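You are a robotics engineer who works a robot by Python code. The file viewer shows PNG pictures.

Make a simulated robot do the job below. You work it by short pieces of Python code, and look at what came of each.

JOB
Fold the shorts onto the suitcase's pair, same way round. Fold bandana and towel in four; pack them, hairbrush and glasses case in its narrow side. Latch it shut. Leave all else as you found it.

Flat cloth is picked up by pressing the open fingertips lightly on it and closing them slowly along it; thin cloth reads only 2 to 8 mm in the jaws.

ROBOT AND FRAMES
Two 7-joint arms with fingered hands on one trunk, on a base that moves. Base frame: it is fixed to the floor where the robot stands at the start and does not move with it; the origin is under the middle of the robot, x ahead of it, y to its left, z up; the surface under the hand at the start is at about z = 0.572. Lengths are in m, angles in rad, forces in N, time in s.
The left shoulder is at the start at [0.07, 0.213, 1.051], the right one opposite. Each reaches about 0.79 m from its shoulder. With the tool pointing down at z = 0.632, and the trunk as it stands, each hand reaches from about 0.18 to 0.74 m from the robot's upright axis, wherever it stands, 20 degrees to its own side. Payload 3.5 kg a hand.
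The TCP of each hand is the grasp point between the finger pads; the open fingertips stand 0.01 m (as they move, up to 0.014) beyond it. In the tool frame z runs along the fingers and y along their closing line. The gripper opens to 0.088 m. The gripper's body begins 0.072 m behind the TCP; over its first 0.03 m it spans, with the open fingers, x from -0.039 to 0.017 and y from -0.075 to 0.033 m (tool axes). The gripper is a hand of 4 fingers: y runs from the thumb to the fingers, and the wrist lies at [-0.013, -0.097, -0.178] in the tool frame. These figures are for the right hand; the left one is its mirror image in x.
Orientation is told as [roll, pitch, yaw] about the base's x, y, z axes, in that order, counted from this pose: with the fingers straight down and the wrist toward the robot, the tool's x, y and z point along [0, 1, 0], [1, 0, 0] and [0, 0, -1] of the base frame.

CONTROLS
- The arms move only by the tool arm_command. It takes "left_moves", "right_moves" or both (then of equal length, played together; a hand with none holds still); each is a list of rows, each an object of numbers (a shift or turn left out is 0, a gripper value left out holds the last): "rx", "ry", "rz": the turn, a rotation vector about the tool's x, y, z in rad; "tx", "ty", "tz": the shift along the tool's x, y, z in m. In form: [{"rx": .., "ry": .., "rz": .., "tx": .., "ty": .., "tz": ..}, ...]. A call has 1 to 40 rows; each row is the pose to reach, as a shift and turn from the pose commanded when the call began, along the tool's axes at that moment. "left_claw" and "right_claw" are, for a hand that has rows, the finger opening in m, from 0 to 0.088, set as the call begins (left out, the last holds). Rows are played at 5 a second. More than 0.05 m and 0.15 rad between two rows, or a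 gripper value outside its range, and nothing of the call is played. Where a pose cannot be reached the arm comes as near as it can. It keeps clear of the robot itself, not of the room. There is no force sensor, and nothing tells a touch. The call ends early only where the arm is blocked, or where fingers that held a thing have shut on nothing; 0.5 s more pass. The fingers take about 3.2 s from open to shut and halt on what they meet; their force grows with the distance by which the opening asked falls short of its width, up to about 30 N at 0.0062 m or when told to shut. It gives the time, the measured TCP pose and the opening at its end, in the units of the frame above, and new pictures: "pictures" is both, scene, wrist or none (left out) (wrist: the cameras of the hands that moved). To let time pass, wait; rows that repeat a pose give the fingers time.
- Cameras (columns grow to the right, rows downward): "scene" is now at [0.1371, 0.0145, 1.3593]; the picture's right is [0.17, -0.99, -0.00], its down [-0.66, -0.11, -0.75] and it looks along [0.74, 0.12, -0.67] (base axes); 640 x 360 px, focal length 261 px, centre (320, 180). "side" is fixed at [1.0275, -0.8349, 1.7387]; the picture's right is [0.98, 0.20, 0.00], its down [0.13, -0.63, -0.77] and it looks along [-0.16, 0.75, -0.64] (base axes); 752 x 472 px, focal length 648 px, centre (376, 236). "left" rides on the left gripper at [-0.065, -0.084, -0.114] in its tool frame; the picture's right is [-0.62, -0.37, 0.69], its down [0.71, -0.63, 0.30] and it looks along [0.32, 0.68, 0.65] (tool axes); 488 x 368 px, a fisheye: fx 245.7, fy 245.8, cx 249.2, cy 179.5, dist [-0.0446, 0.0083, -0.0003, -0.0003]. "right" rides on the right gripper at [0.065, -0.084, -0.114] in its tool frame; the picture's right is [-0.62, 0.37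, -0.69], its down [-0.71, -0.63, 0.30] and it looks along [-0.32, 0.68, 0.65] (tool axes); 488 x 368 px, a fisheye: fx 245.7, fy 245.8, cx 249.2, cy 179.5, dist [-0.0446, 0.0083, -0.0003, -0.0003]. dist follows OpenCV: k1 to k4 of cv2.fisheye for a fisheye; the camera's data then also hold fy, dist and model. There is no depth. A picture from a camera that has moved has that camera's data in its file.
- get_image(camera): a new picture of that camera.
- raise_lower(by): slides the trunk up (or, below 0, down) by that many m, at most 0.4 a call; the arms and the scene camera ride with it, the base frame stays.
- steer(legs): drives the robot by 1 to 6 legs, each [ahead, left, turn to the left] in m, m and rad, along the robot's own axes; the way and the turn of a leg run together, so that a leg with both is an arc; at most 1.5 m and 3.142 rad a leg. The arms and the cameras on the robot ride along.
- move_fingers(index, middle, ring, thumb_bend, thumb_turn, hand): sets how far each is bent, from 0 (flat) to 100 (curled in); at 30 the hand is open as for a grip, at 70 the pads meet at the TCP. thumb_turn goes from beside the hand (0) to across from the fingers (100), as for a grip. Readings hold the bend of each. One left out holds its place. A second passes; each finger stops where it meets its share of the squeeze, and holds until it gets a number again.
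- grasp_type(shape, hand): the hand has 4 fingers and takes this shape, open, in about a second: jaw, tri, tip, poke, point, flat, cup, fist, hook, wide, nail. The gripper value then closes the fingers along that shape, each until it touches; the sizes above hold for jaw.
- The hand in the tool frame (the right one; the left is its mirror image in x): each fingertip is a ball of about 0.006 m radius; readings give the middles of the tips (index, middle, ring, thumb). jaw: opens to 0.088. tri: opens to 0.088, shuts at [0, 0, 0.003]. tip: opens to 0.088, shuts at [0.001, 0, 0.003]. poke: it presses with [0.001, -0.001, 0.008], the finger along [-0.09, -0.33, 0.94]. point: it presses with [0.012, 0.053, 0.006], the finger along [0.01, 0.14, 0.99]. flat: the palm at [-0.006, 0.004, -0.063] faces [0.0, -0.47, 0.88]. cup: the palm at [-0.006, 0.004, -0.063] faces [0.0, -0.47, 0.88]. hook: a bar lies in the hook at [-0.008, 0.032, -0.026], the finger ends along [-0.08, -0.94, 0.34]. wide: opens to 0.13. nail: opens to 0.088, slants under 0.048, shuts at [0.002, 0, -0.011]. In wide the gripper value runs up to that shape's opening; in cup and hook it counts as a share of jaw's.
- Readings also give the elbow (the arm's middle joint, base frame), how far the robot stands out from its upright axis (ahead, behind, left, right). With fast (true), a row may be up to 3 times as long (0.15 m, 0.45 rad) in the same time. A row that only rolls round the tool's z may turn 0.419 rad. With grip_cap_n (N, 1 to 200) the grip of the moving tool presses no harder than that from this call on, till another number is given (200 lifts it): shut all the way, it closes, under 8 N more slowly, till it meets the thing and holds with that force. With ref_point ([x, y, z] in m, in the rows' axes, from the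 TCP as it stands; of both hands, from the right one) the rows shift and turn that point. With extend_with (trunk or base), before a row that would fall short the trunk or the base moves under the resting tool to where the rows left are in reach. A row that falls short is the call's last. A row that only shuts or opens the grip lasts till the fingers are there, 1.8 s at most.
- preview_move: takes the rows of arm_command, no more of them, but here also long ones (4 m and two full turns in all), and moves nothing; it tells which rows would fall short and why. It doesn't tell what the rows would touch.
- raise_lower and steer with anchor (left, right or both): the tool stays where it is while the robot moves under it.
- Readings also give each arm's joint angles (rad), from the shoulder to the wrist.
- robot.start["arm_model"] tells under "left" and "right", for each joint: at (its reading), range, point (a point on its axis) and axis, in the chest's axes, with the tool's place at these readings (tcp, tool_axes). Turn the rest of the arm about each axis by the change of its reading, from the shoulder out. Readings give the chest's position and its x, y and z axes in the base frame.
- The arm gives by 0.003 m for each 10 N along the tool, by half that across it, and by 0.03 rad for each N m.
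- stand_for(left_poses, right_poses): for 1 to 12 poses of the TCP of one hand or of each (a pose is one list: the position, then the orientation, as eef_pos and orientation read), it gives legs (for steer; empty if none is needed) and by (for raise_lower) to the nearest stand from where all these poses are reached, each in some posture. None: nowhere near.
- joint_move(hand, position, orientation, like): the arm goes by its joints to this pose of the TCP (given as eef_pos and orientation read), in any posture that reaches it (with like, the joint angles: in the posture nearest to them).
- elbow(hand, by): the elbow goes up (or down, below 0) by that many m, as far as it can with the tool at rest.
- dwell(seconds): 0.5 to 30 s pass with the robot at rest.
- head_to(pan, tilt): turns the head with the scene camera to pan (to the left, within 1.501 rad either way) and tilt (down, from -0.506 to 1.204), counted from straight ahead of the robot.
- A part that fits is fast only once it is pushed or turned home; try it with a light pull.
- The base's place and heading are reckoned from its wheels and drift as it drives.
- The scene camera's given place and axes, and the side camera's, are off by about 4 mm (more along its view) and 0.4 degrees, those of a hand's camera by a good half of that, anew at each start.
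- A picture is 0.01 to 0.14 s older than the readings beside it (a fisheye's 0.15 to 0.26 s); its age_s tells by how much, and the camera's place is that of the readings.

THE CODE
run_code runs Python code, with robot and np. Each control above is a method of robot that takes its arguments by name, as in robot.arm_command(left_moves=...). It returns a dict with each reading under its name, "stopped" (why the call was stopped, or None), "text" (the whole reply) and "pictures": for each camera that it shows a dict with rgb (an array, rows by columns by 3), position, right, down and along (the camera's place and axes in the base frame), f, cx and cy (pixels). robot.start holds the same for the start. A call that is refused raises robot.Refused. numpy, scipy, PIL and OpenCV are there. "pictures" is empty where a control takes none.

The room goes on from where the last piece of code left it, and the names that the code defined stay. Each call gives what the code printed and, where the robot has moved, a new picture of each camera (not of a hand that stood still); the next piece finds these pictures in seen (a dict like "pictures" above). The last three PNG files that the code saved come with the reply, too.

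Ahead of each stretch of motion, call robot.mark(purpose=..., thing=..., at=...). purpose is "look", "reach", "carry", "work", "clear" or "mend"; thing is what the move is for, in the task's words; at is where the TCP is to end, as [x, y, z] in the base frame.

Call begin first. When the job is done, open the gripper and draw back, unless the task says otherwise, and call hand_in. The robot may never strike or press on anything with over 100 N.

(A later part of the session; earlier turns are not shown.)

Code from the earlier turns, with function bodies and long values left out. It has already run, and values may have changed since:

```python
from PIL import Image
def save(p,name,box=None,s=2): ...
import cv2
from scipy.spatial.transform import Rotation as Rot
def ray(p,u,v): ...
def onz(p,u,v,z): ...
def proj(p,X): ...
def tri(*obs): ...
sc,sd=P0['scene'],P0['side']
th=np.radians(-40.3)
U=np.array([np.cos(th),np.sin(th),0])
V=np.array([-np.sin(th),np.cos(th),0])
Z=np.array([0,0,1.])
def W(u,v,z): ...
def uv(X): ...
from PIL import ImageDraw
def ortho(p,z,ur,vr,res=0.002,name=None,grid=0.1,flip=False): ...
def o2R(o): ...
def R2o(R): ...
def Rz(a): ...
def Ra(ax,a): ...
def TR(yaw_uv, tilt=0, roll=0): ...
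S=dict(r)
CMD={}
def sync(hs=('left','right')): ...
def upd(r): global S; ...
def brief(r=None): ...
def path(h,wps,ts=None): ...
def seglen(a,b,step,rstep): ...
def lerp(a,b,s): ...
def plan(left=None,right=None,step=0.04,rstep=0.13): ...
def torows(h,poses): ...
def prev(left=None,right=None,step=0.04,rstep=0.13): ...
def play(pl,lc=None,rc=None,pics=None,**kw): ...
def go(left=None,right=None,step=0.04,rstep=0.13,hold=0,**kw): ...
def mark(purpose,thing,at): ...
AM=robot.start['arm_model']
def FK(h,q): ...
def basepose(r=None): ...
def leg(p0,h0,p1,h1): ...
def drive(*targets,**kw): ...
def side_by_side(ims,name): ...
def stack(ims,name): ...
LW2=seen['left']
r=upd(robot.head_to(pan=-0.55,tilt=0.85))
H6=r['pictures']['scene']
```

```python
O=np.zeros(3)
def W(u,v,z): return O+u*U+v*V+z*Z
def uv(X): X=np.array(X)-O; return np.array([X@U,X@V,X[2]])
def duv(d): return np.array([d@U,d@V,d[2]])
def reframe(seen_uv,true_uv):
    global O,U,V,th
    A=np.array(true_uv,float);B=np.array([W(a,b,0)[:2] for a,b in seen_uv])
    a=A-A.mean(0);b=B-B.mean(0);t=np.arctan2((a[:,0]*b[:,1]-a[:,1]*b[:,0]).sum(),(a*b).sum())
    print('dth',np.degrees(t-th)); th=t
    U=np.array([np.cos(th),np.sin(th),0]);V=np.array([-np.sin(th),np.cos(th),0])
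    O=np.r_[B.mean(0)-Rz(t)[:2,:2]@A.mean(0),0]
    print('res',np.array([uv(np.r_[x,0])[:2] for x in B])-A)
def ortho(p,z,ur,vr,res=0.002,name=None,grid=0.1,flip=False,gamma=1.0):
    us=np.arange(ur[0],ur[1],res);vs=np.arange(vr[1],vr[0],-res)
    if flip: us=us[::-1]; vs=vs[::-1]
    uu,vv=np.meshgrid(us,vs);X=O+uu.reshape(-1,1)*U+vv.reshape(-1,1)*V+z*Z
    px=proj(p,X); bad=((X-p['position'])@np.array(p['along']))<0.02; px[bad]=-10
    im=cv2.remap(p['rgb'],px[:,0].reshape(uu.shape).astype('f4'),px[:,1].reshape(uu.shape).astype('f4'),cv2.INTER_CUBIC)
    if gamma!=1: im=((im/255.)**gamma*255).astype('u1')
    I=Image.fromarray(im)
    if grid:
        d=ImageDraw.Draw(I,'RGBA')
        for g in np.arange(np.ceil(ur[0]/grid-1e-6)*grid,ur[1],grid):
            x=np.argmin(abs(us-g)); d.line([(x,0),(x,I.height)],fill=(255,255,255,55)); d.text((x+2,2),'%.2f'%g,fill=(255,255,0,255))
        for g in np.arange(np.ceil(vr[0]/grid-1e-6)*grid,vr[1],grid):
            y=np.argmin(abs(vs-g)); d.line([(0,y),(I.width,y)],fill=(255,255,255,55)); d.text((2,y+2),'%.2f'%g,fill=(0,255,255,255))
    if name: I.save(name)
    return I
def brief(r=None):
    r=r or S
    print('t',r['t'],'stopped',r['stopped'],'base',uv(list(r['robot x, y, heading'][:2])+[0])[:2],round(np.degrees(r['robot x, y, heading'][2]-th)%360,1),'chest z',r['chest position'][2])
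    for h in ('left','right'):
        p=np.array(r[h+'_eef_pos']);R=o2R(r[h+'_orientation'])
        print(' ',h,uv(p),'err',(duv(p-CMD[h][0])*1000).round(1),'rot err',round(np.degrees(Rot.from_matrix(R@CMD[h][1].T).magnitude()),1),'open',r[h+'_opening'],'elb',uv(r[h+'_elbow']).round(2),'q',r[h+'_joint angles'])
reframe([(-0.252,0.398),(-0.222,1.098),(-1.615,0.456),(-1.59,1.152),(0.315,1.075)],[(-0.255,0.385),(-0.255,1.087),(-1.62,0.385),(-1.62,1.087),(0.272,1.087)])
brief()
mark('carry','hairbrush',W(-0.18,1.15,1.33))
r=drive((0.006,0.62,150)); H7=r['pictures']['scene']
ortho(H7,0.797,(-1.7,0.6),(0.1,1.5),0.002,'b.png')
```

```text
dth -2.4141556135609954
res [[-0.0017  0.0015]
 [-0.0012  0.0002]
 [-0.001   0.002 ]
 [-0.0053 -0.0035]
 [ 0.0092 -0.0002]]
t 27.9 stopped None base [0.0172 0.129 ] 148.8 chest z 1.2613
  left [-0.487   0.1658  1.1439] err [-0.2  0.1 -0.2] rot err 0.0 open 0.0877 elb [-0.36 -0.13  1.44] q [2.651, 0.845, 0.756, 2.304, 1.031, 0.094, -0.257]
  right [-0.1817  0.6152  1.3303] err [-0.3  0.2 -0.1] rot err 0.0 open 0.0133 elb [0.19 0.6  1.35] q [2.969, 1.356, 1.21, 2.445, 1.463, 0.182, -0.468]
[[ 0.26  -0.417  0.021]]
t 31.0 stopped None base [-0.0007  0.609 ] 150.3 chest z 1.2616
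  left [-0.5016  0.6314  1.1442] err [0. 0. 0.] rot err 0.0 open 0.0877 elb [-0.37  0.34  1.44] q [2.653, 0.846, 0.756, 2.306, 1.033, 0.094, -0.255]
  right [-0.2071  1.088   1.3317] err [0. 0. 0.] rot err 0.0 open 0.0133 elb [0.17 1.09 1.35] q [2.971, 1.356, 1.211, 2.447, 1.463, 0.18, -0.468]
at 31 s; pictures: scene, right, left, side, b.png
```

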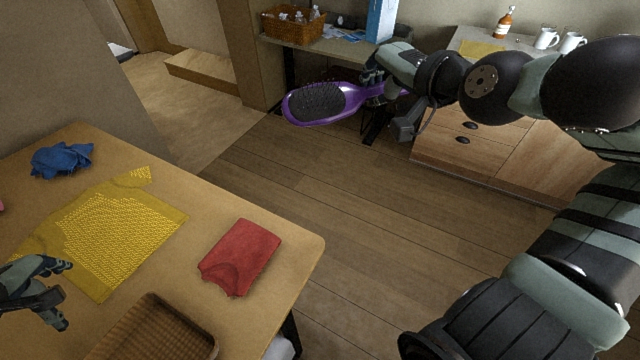

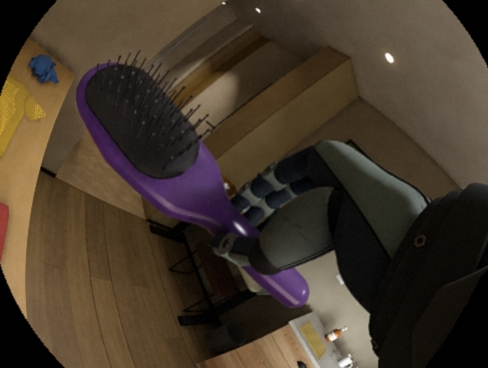

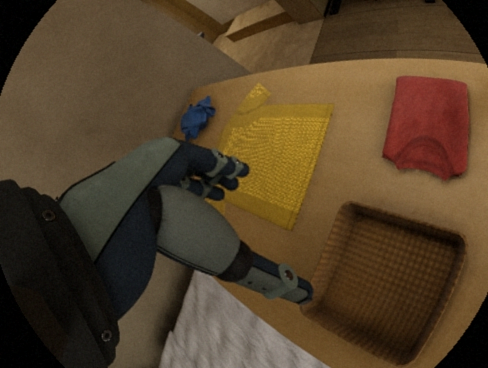

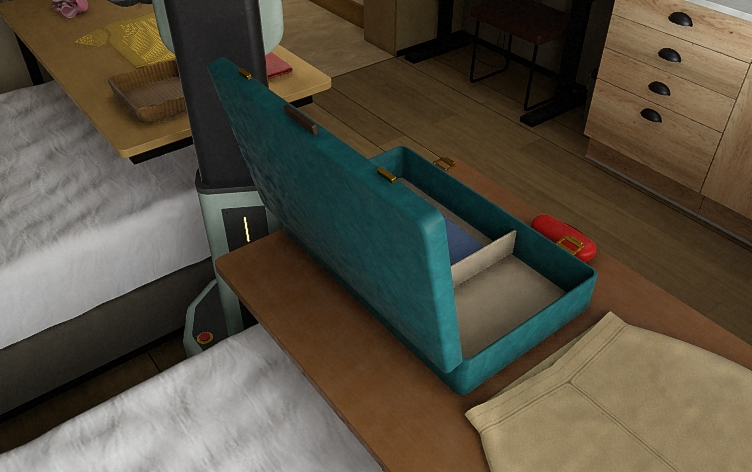

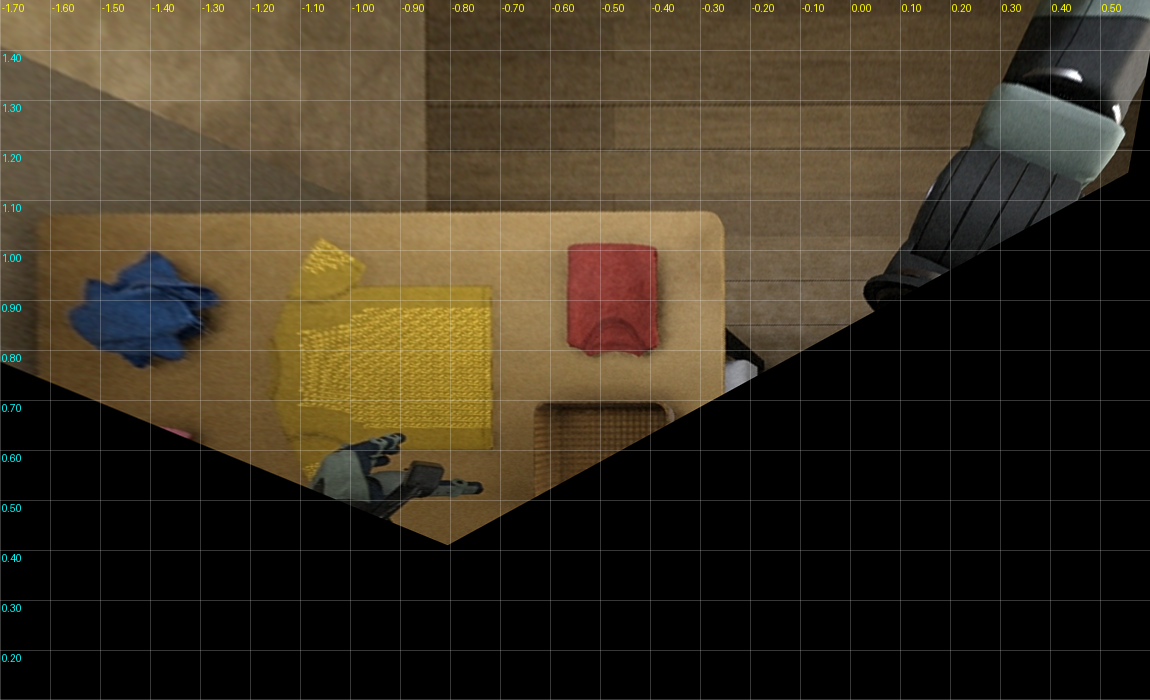

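```python
mark('carry','hairbrush',W(0.6,0.98,1.33))
r=drive((0.005,1.30,150),(0.25,1.56,210),(0.88,1.50,270))
r=upd(robot.head_to(pan=0.25,tilt=0.95)); H8=r['pictures']['scene']; save(H8,'a.png',s=2.4)
ortho(H8,0.797,(0.1,1.9),(0.3,1.3),0.0013,'b.png')
```

```text
[[ 0.339 -0.602 -0.005]
 [-0.257 -0.272  1.047]
 [-0.275  0.603  1.047]]
t 41.3 stopped None base [0.8815 1.476 ] 267.8 chest z 1.2616
  left [1.0955 1.0199 1.1441] err [0. 0. 0.] rot err 0.0 open 0.0877 elb [1.3  1.27 1.44] q [2.653, 0.846, 0.756, 2.304, 1.031, 0.094, -0.257]
  right [0.554  1.0667 1.3307] err [0. 0. 0.] rot err 0.0 open 0.0133 elb [0.38 1.4  1.35] q [2.969, 1.356, 1.21, 2.445, 1.463, 0.182, -0.468]
at 43 s; pictures: scene, right, left, side, a.png, b.png
```

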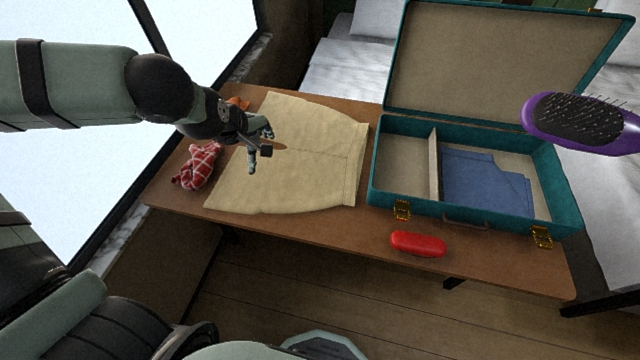

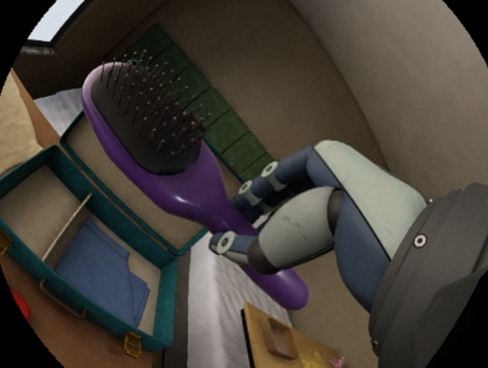

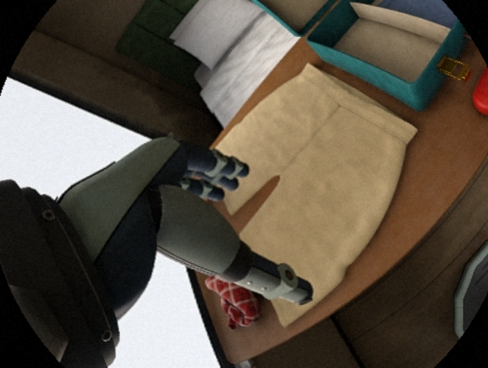

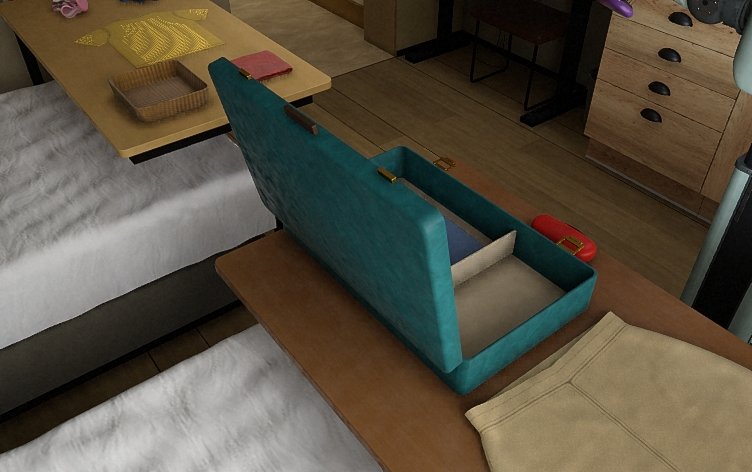

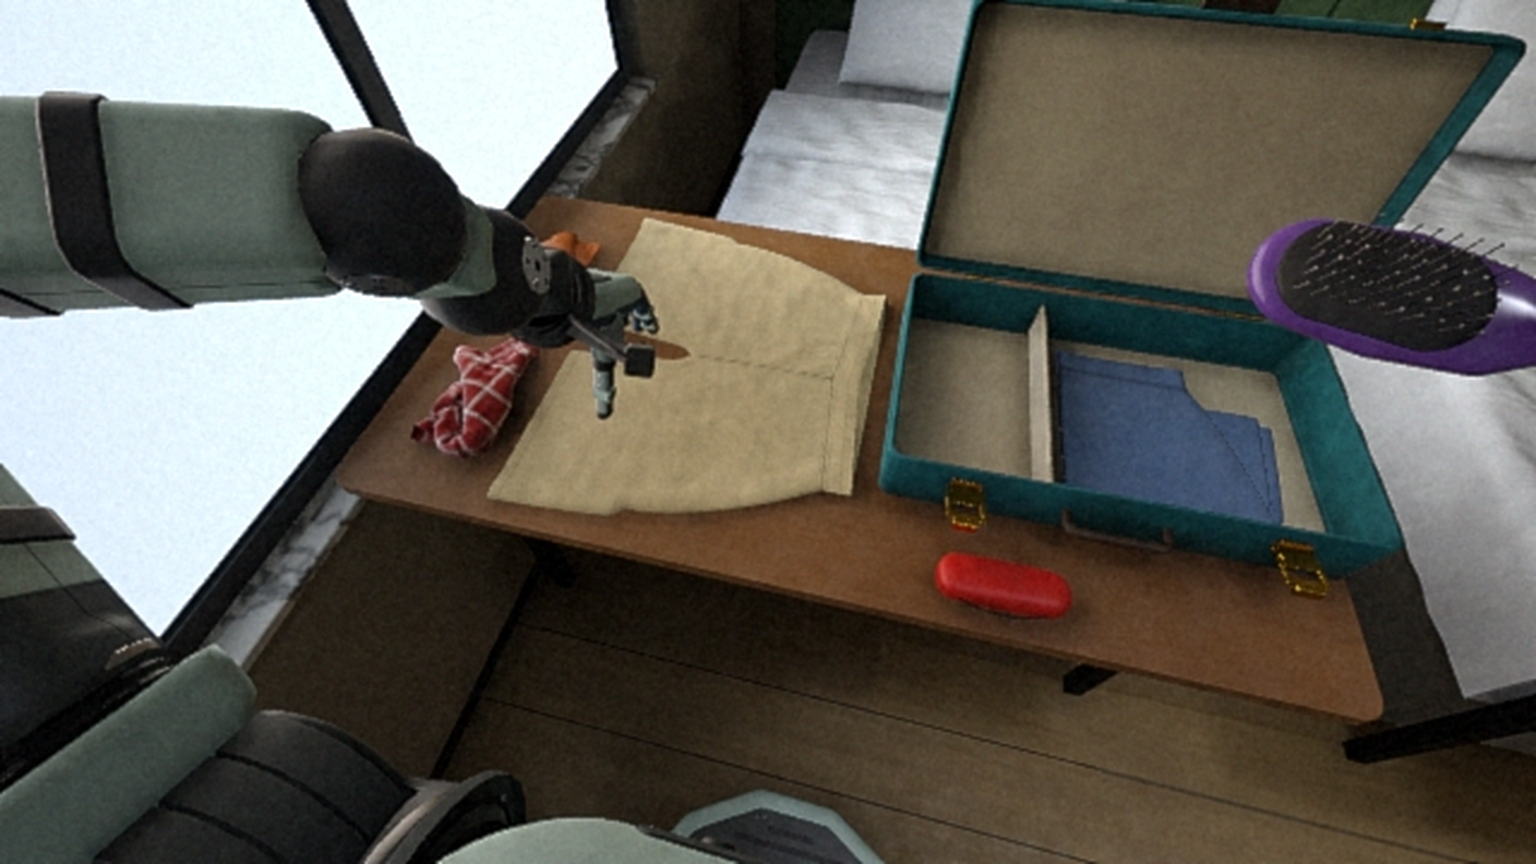

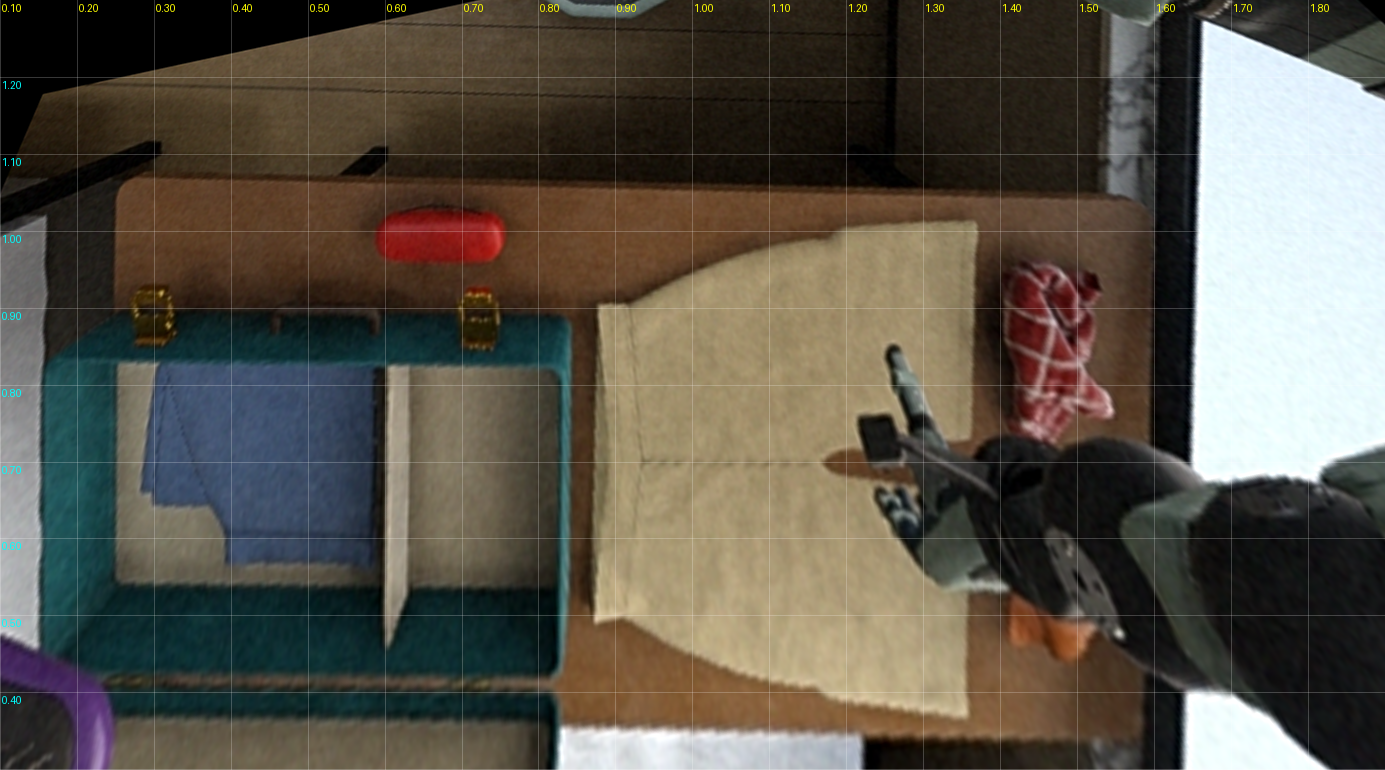

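```python
def snap(cam,n=4):
    ps=[robot.get_image(camera=cam)['pictures'][cam] for _ in range(n)]
    p=dict(ps[-1]); p['rgb']=np.mean([q['rgb'] for q in ps],0).round().astype('u1'); return p
reframe([(0.25,1.072),(1.595,1.043),(1.582,0.338)],[(0.272,1.087),(1.62,1.087),(1.62,0.385)])
brief()
H8=snap('scene',6); LW3=snap('left',6); RW4=snap('right',4)
ortho(H8,0.797,(0.2,1.7),(0.35,1.15),0.001,'a.png')
ortho(LW3,0.797,(0.6,1.7),(0.35,1.15),0.001,'b.png')
save(H8,'c.png',box=(360,170,600,300),s=6)
```

```text
dth -1.2723676456132498
res [[ 0.0009  0.0005]
 [-0.0018  0.0013]
 [ 0.0009 -0.0018]]
t 42.9 stopped None base [0.8953 1.5054] 269.1 chest z 1.2615
  left [1.119  1.054  1.1441] err [-0.4 -0.1  0. ] rot err 0.0 open 0.0877 elb [1.31 1.31 1.44] q [2.653, 0.846, 0.756, 2.304, 1.031, 0.094, -0.257]
  right [0.5765 1.0889 1.3305] err [-0.4 -0.1 -0.2] rot err 0.0 open 0.0133 elb [0.4  1.42 1.35] q [2.969, 1.356, 1.21, 2.445, 1.463, 0.182, -0.468]
at 43 s; pictures: a.png, b.png, c.png
```

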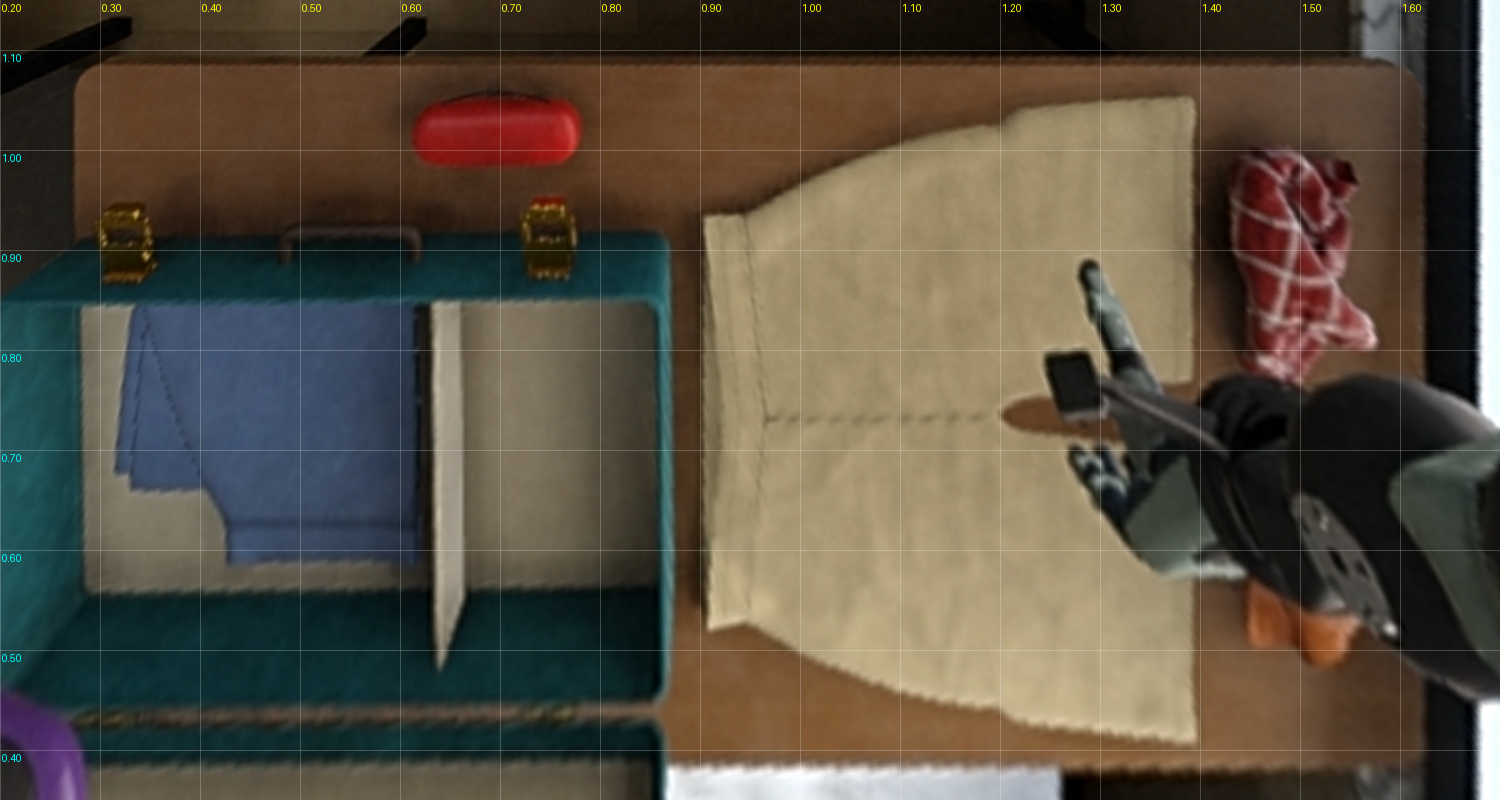

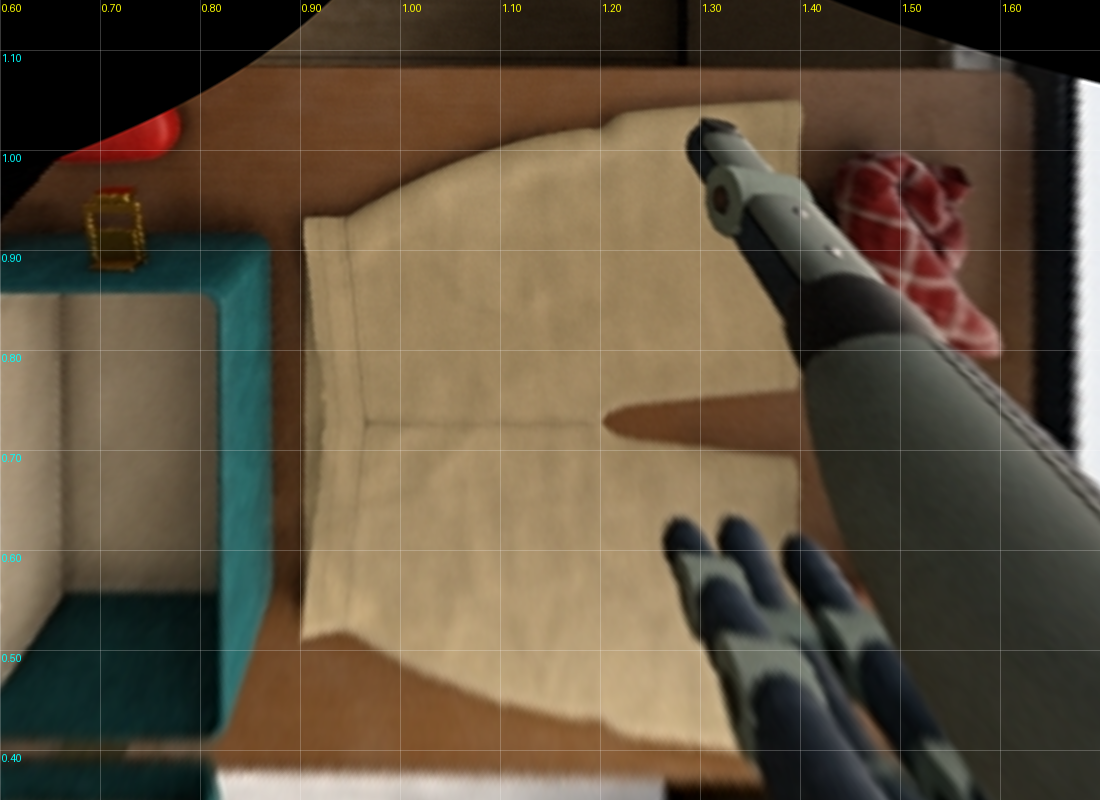

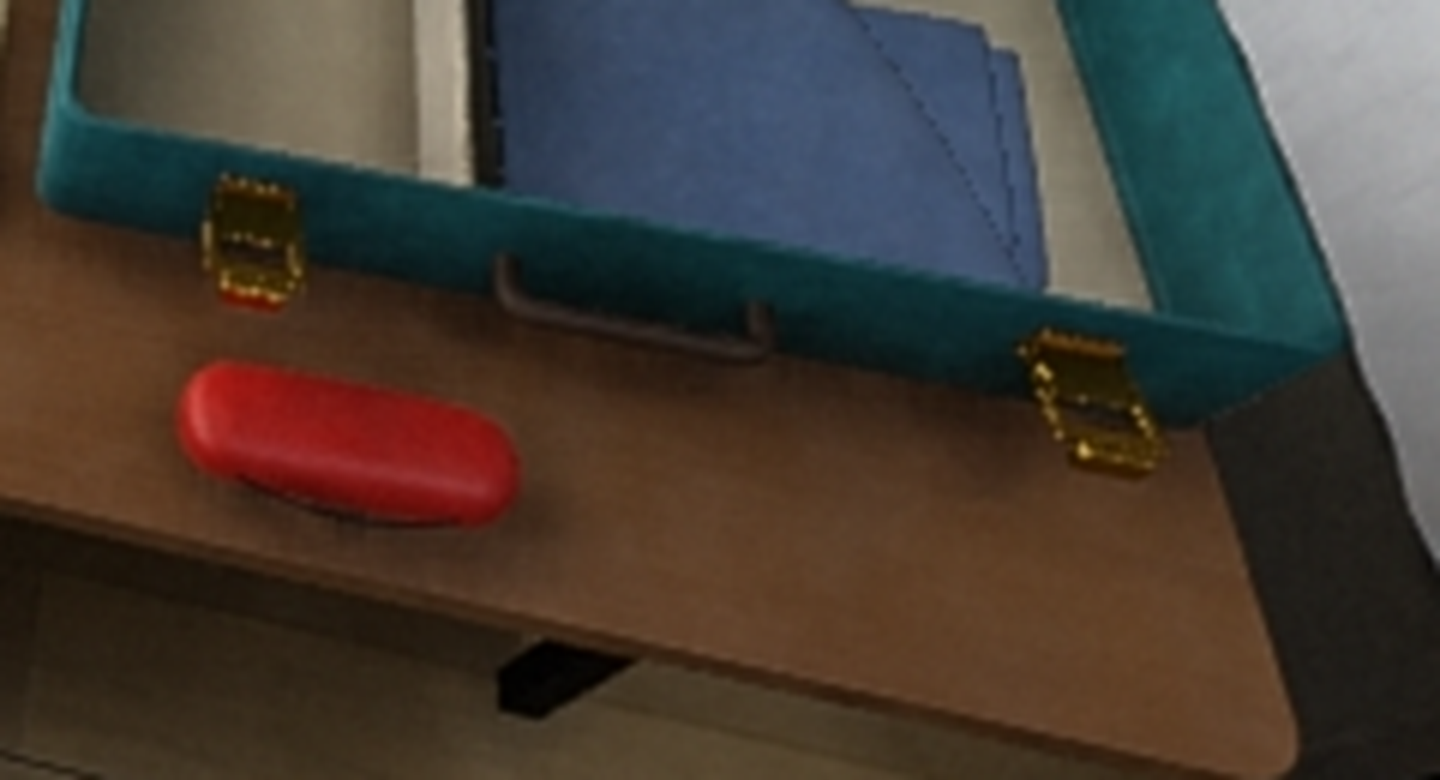

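```python
from scipy.optimize import least_squares
def IK(h,p,R,stand,q0=None,w=0.02):
    # stand=(u,v,heading_deg,chest_z); returns q, position error, rot error, elbow(uv)
    Rc=Rz(th+np.radians(stand[2])); c=W(stand[0],stand[1],stand[3])+Rc@np.array([0.007,0,0])
    pl=Rc.T@(p-c); Rl=Rc.T@R; rg=np.array(AM[h]['range'])
    q0=np.clip(np.array(q0 if q0 is not None else [2.3,0.7,0.7,1.8,0.6,0,-0.25]),rg[:,0]+0.021,rg[:,1]-0.021)
    def f(q,w):
        pts,Rq=FK(h,q); return np.r_[(pts[-1]-pl)*10,Rot.from_matrix(Rq@Rl.T).as_rotvec()*2,(q-q0)*w]
    s=least_squares(f,q0,args=(w,),bounds=(rg[:,0]+0.02,rg[:,1]-0.02),max_nfev=60)
    e=f(s.x,0); pts,_=FK(h,s.x)
    return s.x,np.linalg.norm(e[:3])/10,np.linalg.norm(e[3:6])/2,uv(c+Rc@pts[3])
def chk(h,p,R,stand,q0=None):
    q,ep,er,el=IK(h,p,R,stand,q0); print(h,uv(p).round(3),'err %.3f %.2f'%(ep,er),'q',q.round(2),'elb',el.round(2)); return q
# brush in hand
pR=np.array(S['right_eef_pos']);RR=o2R(S['right_orientation'])
save(RW4,'a.png',s=3)
for n,a,b in (('head end',(88,72),(521,112)),):
    X,e=tri((RW4,*a),(H8,*b)); print(n,RR.T@(X-pR),e)
for n,a in (('head end',(88,72)),('handle end',(301,301))):
    o,d=ray(RW4,*a);o=RR.T@(o-pR);d=RR.T@d; print(n,[ (o+d*(z-o[2])/d[2]).round(3) for z in (-0.01,0,0.01)])
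print('column front',[onz(sd,a/4,200+b/4,0.235)[:2] for a,b in [(255,735),(140,910),(60,965)]])
for st in [(1.16,1.20,255,1.05),(1.16,1.22,255,1.05),(1.16,1.18,255,1.05),(1.16,1.20,258,1.03)]:
    print(st); chk('left',W(1.365,0.425,0.805),TR(265),st); chk('right',W(0.935,0.535,0.805),TR(270),st)
```

```text
head end [0.1435 0.0117 0.0226] [0.0042 0.0042]
head end [array([ 0.124, -0.015, -0.01 ]), array([ 0.13 , -0.008,  0.   ]), array([ 0.136, -0.002,  0.01 ])]
handle end [array([-0.072, -0.019, -0.01 ]), array([-0.085, -0.012,  0.   ]), array([-0.098, -0.006,  0.01 ])]
column front [array([-0.0747,  0.104 ]), array([-0.0688, -0.041 ]), array([-0.0953, -0.089 ])]
(1.16, 1.2, 255, 1.05)
left [1.365 0.425 0.805] err 0.000 0.00 q [ 1.86  0.5   0.44  0.84  0.36 -0.33 -0.61] elb [1.4  0.79 1.1 ]
right [0.935 0.535 0.805] err 0.000 0.00 q [ 1.83 -0.06  0.58  0.85  0.42 -0.29 -0.5 ] elb [0.89 0.89 1.1 ]
(1.16, 1.22, 255, 1.05)
left [1.365 0.425 0.805] err 0.000 0.00 q [ 1.75  0.42  0.37  0.59  0.28 -0.48 -0.54] elb [1.38 0.8  1.07]
right [0.935 0.535 0.805] err 0.000 0.00 q [ 1.75 -0.15  0.45  0.61  0.35 -0.44 -0.43] elb [0.92 0.91 1.08]
(1.16, 1.18, 255, 1.05)
left [1.365 0.425 0.805] err 0.000 0.00 q [ 1.94  0.56  0.46  1.02  0.4  -0.23 -0.63] elb [1.42 0.78 1.12]
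right [0.935 0.535 0.805] err 0.000 0.00 q [ 1.89  0.01  0.63  1.03  0.45 -0.19 -0.51] elb [0.88 0.88 1.12]
(1.16, 1.2, 258, 1.03)
left [1.365 0.425 0.805] err 0.000 0.00 q [ 1.85  0.4   0.42  0.75  0.36 -0.42 -0.58] elb [1.4  0.79 1.08]
right [0.935 0.535 0.805] err 0.000 0.00 q [ 1.91  0.03  0.61  0.97  0.46 -0.25 -0.51] elb [0.88 0.89 1.11]
at 43 s; pictures: a.png
```

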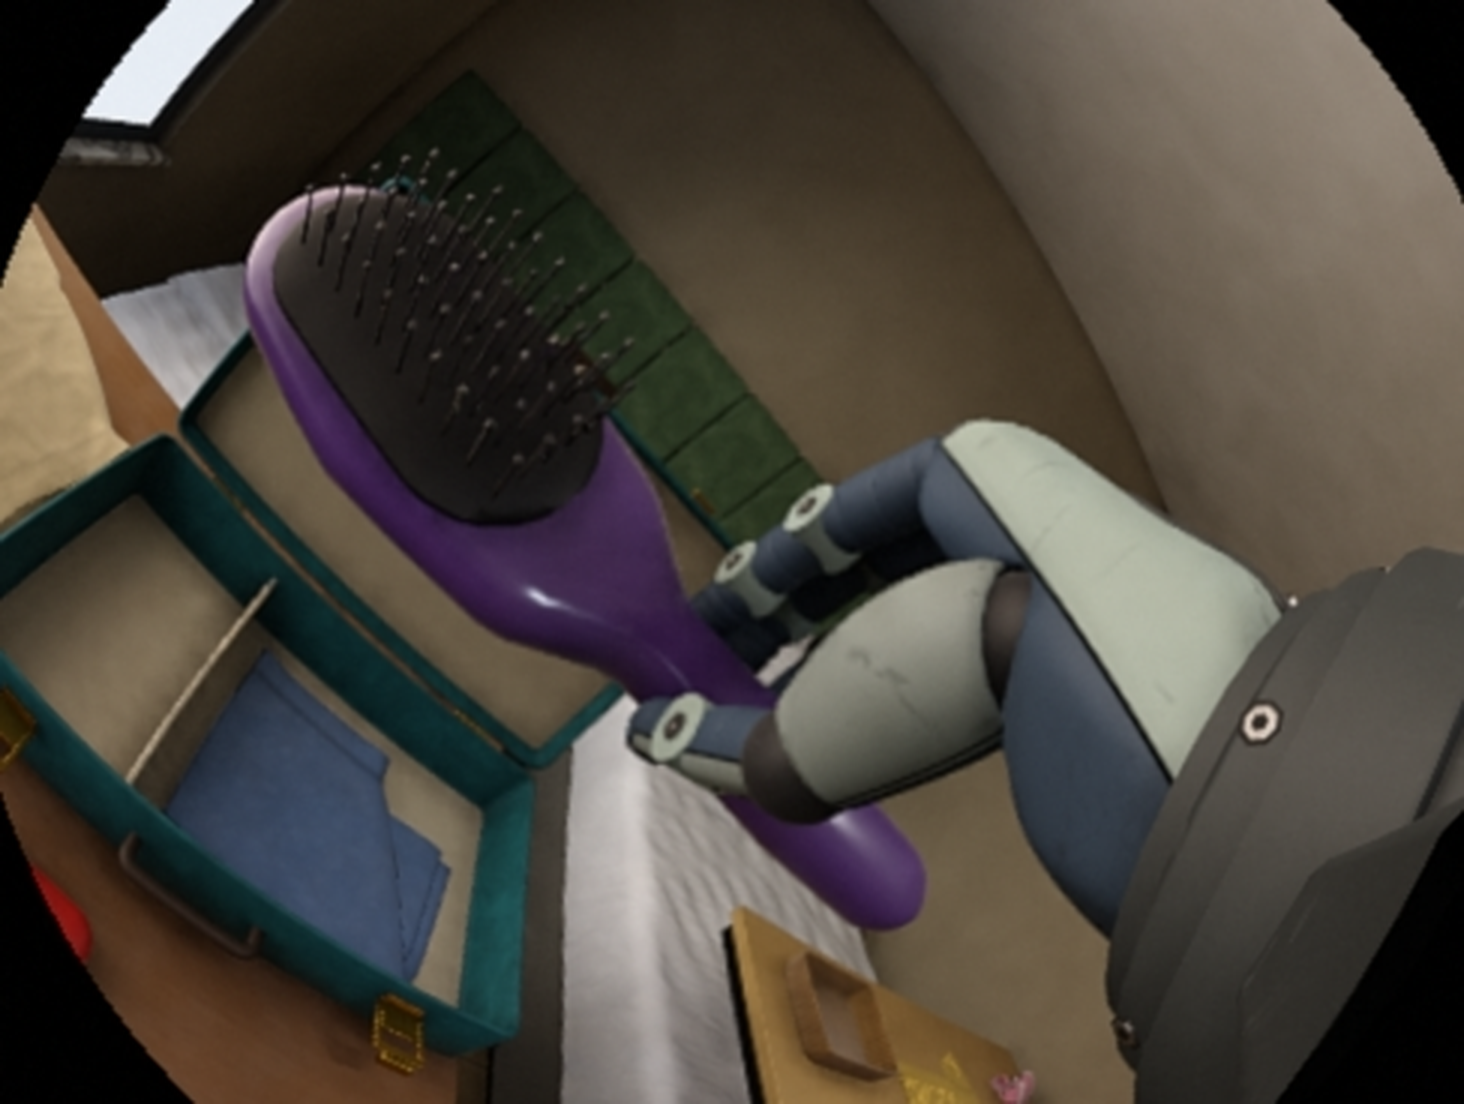

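```python
X,e=tri((H8,360+1115/6,170+462/6),(RW4,402/3,1066/3)); print('latch tip',uv(X),e)
X,e=tri((H8,360+1080/6,170+338/6),(RW4,398/3,1000/3)); print('latch root',uv(X),e)
mark('carry','hairbrush',W(0.44,1.04,0.812))
r=upd(robot.raise_lower(by=-0.18)); sync()
Rb=TR(277,5,6)
prev(right=[(W(0.47,1.06,0.93),TR(274,10,3)),(W(0.442,1.042,0.86),Rb),(W(0.442,1.042,0.813),Rb)])
go(right=[(W(0.47,1.06,0.93),TR(274,10,3)),(W(0.442,1.044,0.85),Rb)]); brief()
```

```text
latch tip [0.3867 0.9889 0.8807] [0.0004 0.0004]
latch root [0.4219 0.957  0.9253] [0.0006 0.0006]
every row is in reach
right fingertips at the last pose, as now bent (base frame): [[0.987, 0.463, 0.809], [0.976, 0.471, 0.809], [0.965, 0.48, 0.81], [1.002, 0.49, 0.808]]
t 48.1 stopped None base [0.8953 1.5054] 269.1 chest z 1.0818
  left [1.1184 1.0543 0.964 ] err [-0.9 -0.4 -1.3] rot err 0.1 open 0.0877 elb [1.31 1.31 1.26] q [2.651, 0.848, 0.759, 2.306, 1.035, 0.094, -0.257]
  right [0.44   1.0427 0.8479] err [-2.  -1.3 -2.1] rot err 0.4 open 0.0139 elb [0.39 1.43 1.07] q [2.208, 1.616, 0.913, 1.763, 0.812, -0.044, -1.515]
at 48 s; pictures: scene, right, left, side
```

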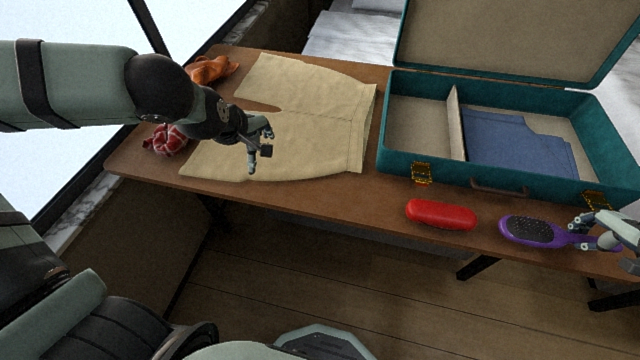

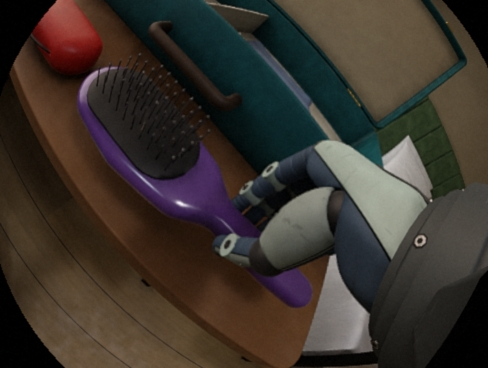

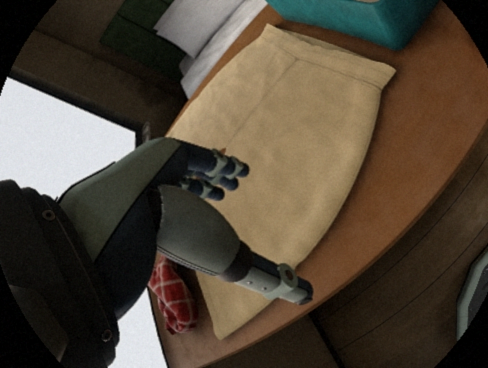

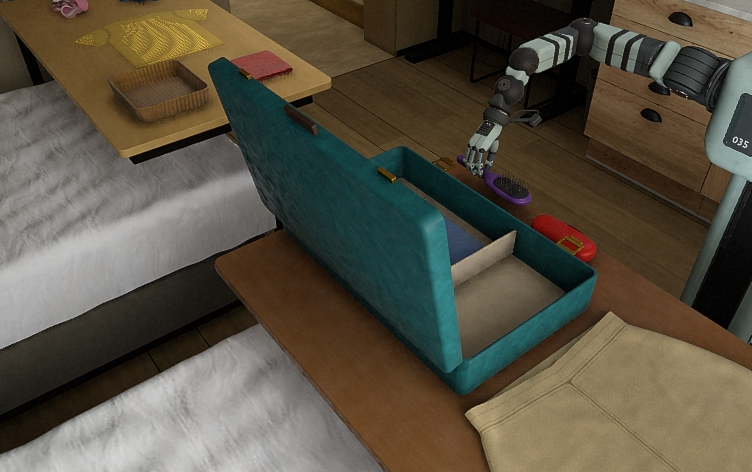

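```python
H9=seen['scene']; LW4=seen['left']
go(right=[(W(0.443,1.043,0.8145),Rb)],step=0.014); brief()
mark('clear','hairbrush',W(0.47,1.06,0.93))
go(right=[CMD['right']],rc=0.036); brief()
go(right=[(W(0.445,1.05,0.86),Rb),(W(0.50,1.05,0.94),TR(274,5,0))],step=[0.025,0.04]); brief()
H9=snap('scene',6); LW4=snap('left',6)
save(H9,'a.png',box=(100,30,300,200),s=6); ortho(H9,0.797,(0.2,1.7),(0.35,1.15),0.001,'b.png'); save(LW4,'c.png',s=3)
```

```text
t 49.8 stopped None base [0.8953 1.5054] 269.1 chest z 1.0818
  left [1.1186 1.0545 0.9641] err [-0.6 -0.2 -1.2] rot err 0.0 open 0.0877 elb [1.31 1.31 1.26] q [2.651, 0.848, 0.759, 2.304, 1.035, 0.094, -0.257]
  right [0.4429 1.0419 0.8131] err [-0.1 -1.1 -1.4] rot err 0.3 open 0.0139 elb [0.39 1.42 1.07] q [2.138, 1.59, 0.826, 1.749, 0.656, -0.033, -1.52]
t 51.3 stopped None base [0.8953 1.5054] 269.1 chest z 1.0818
  left [1.1187 1.0545 0.9641] err [-0.6 -0.1 -1.2] rot err 0.0 open 0.0877 elb [1.31 1.31 1.26] q [2.651, 0.848, 0.759, 2.304, 1.035, 0.094, -0.257]
  right [0.4429 1.042  0.8132] err [-0.1 -1.  -1.3] rot err 0.3 open 0.0363 elb [0.39 1.42 1.07] q [2.138, 1.592, 0.827, 1.749, 0.658, -0.035, -1.52]
t 52.9 stopped None base [0.8953 1.5054] 269.1 chest z 1.0818
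  left [1.1185 1.0545 0.9641] err [-0.7 -0.1 -1.2] rot err 0.1 open 0.0877 elb [1.31 1.31 1.26] q [2.651, 0.846, 0.759, 2.304, 1.035, 0.094, -0.257]
  right [0.5    1.0495 0.9386] err [ 0.  -0.5 -1.4] rot err 0.4 open 0.0369 elb [0.39 1.41 1.1 ] q [2.381, 1.525, 1.08, 2.046, 1.166, 0.136, -1.154]
at 53 s; pictures: scene, right, side, a.png, b.png, c.png
```

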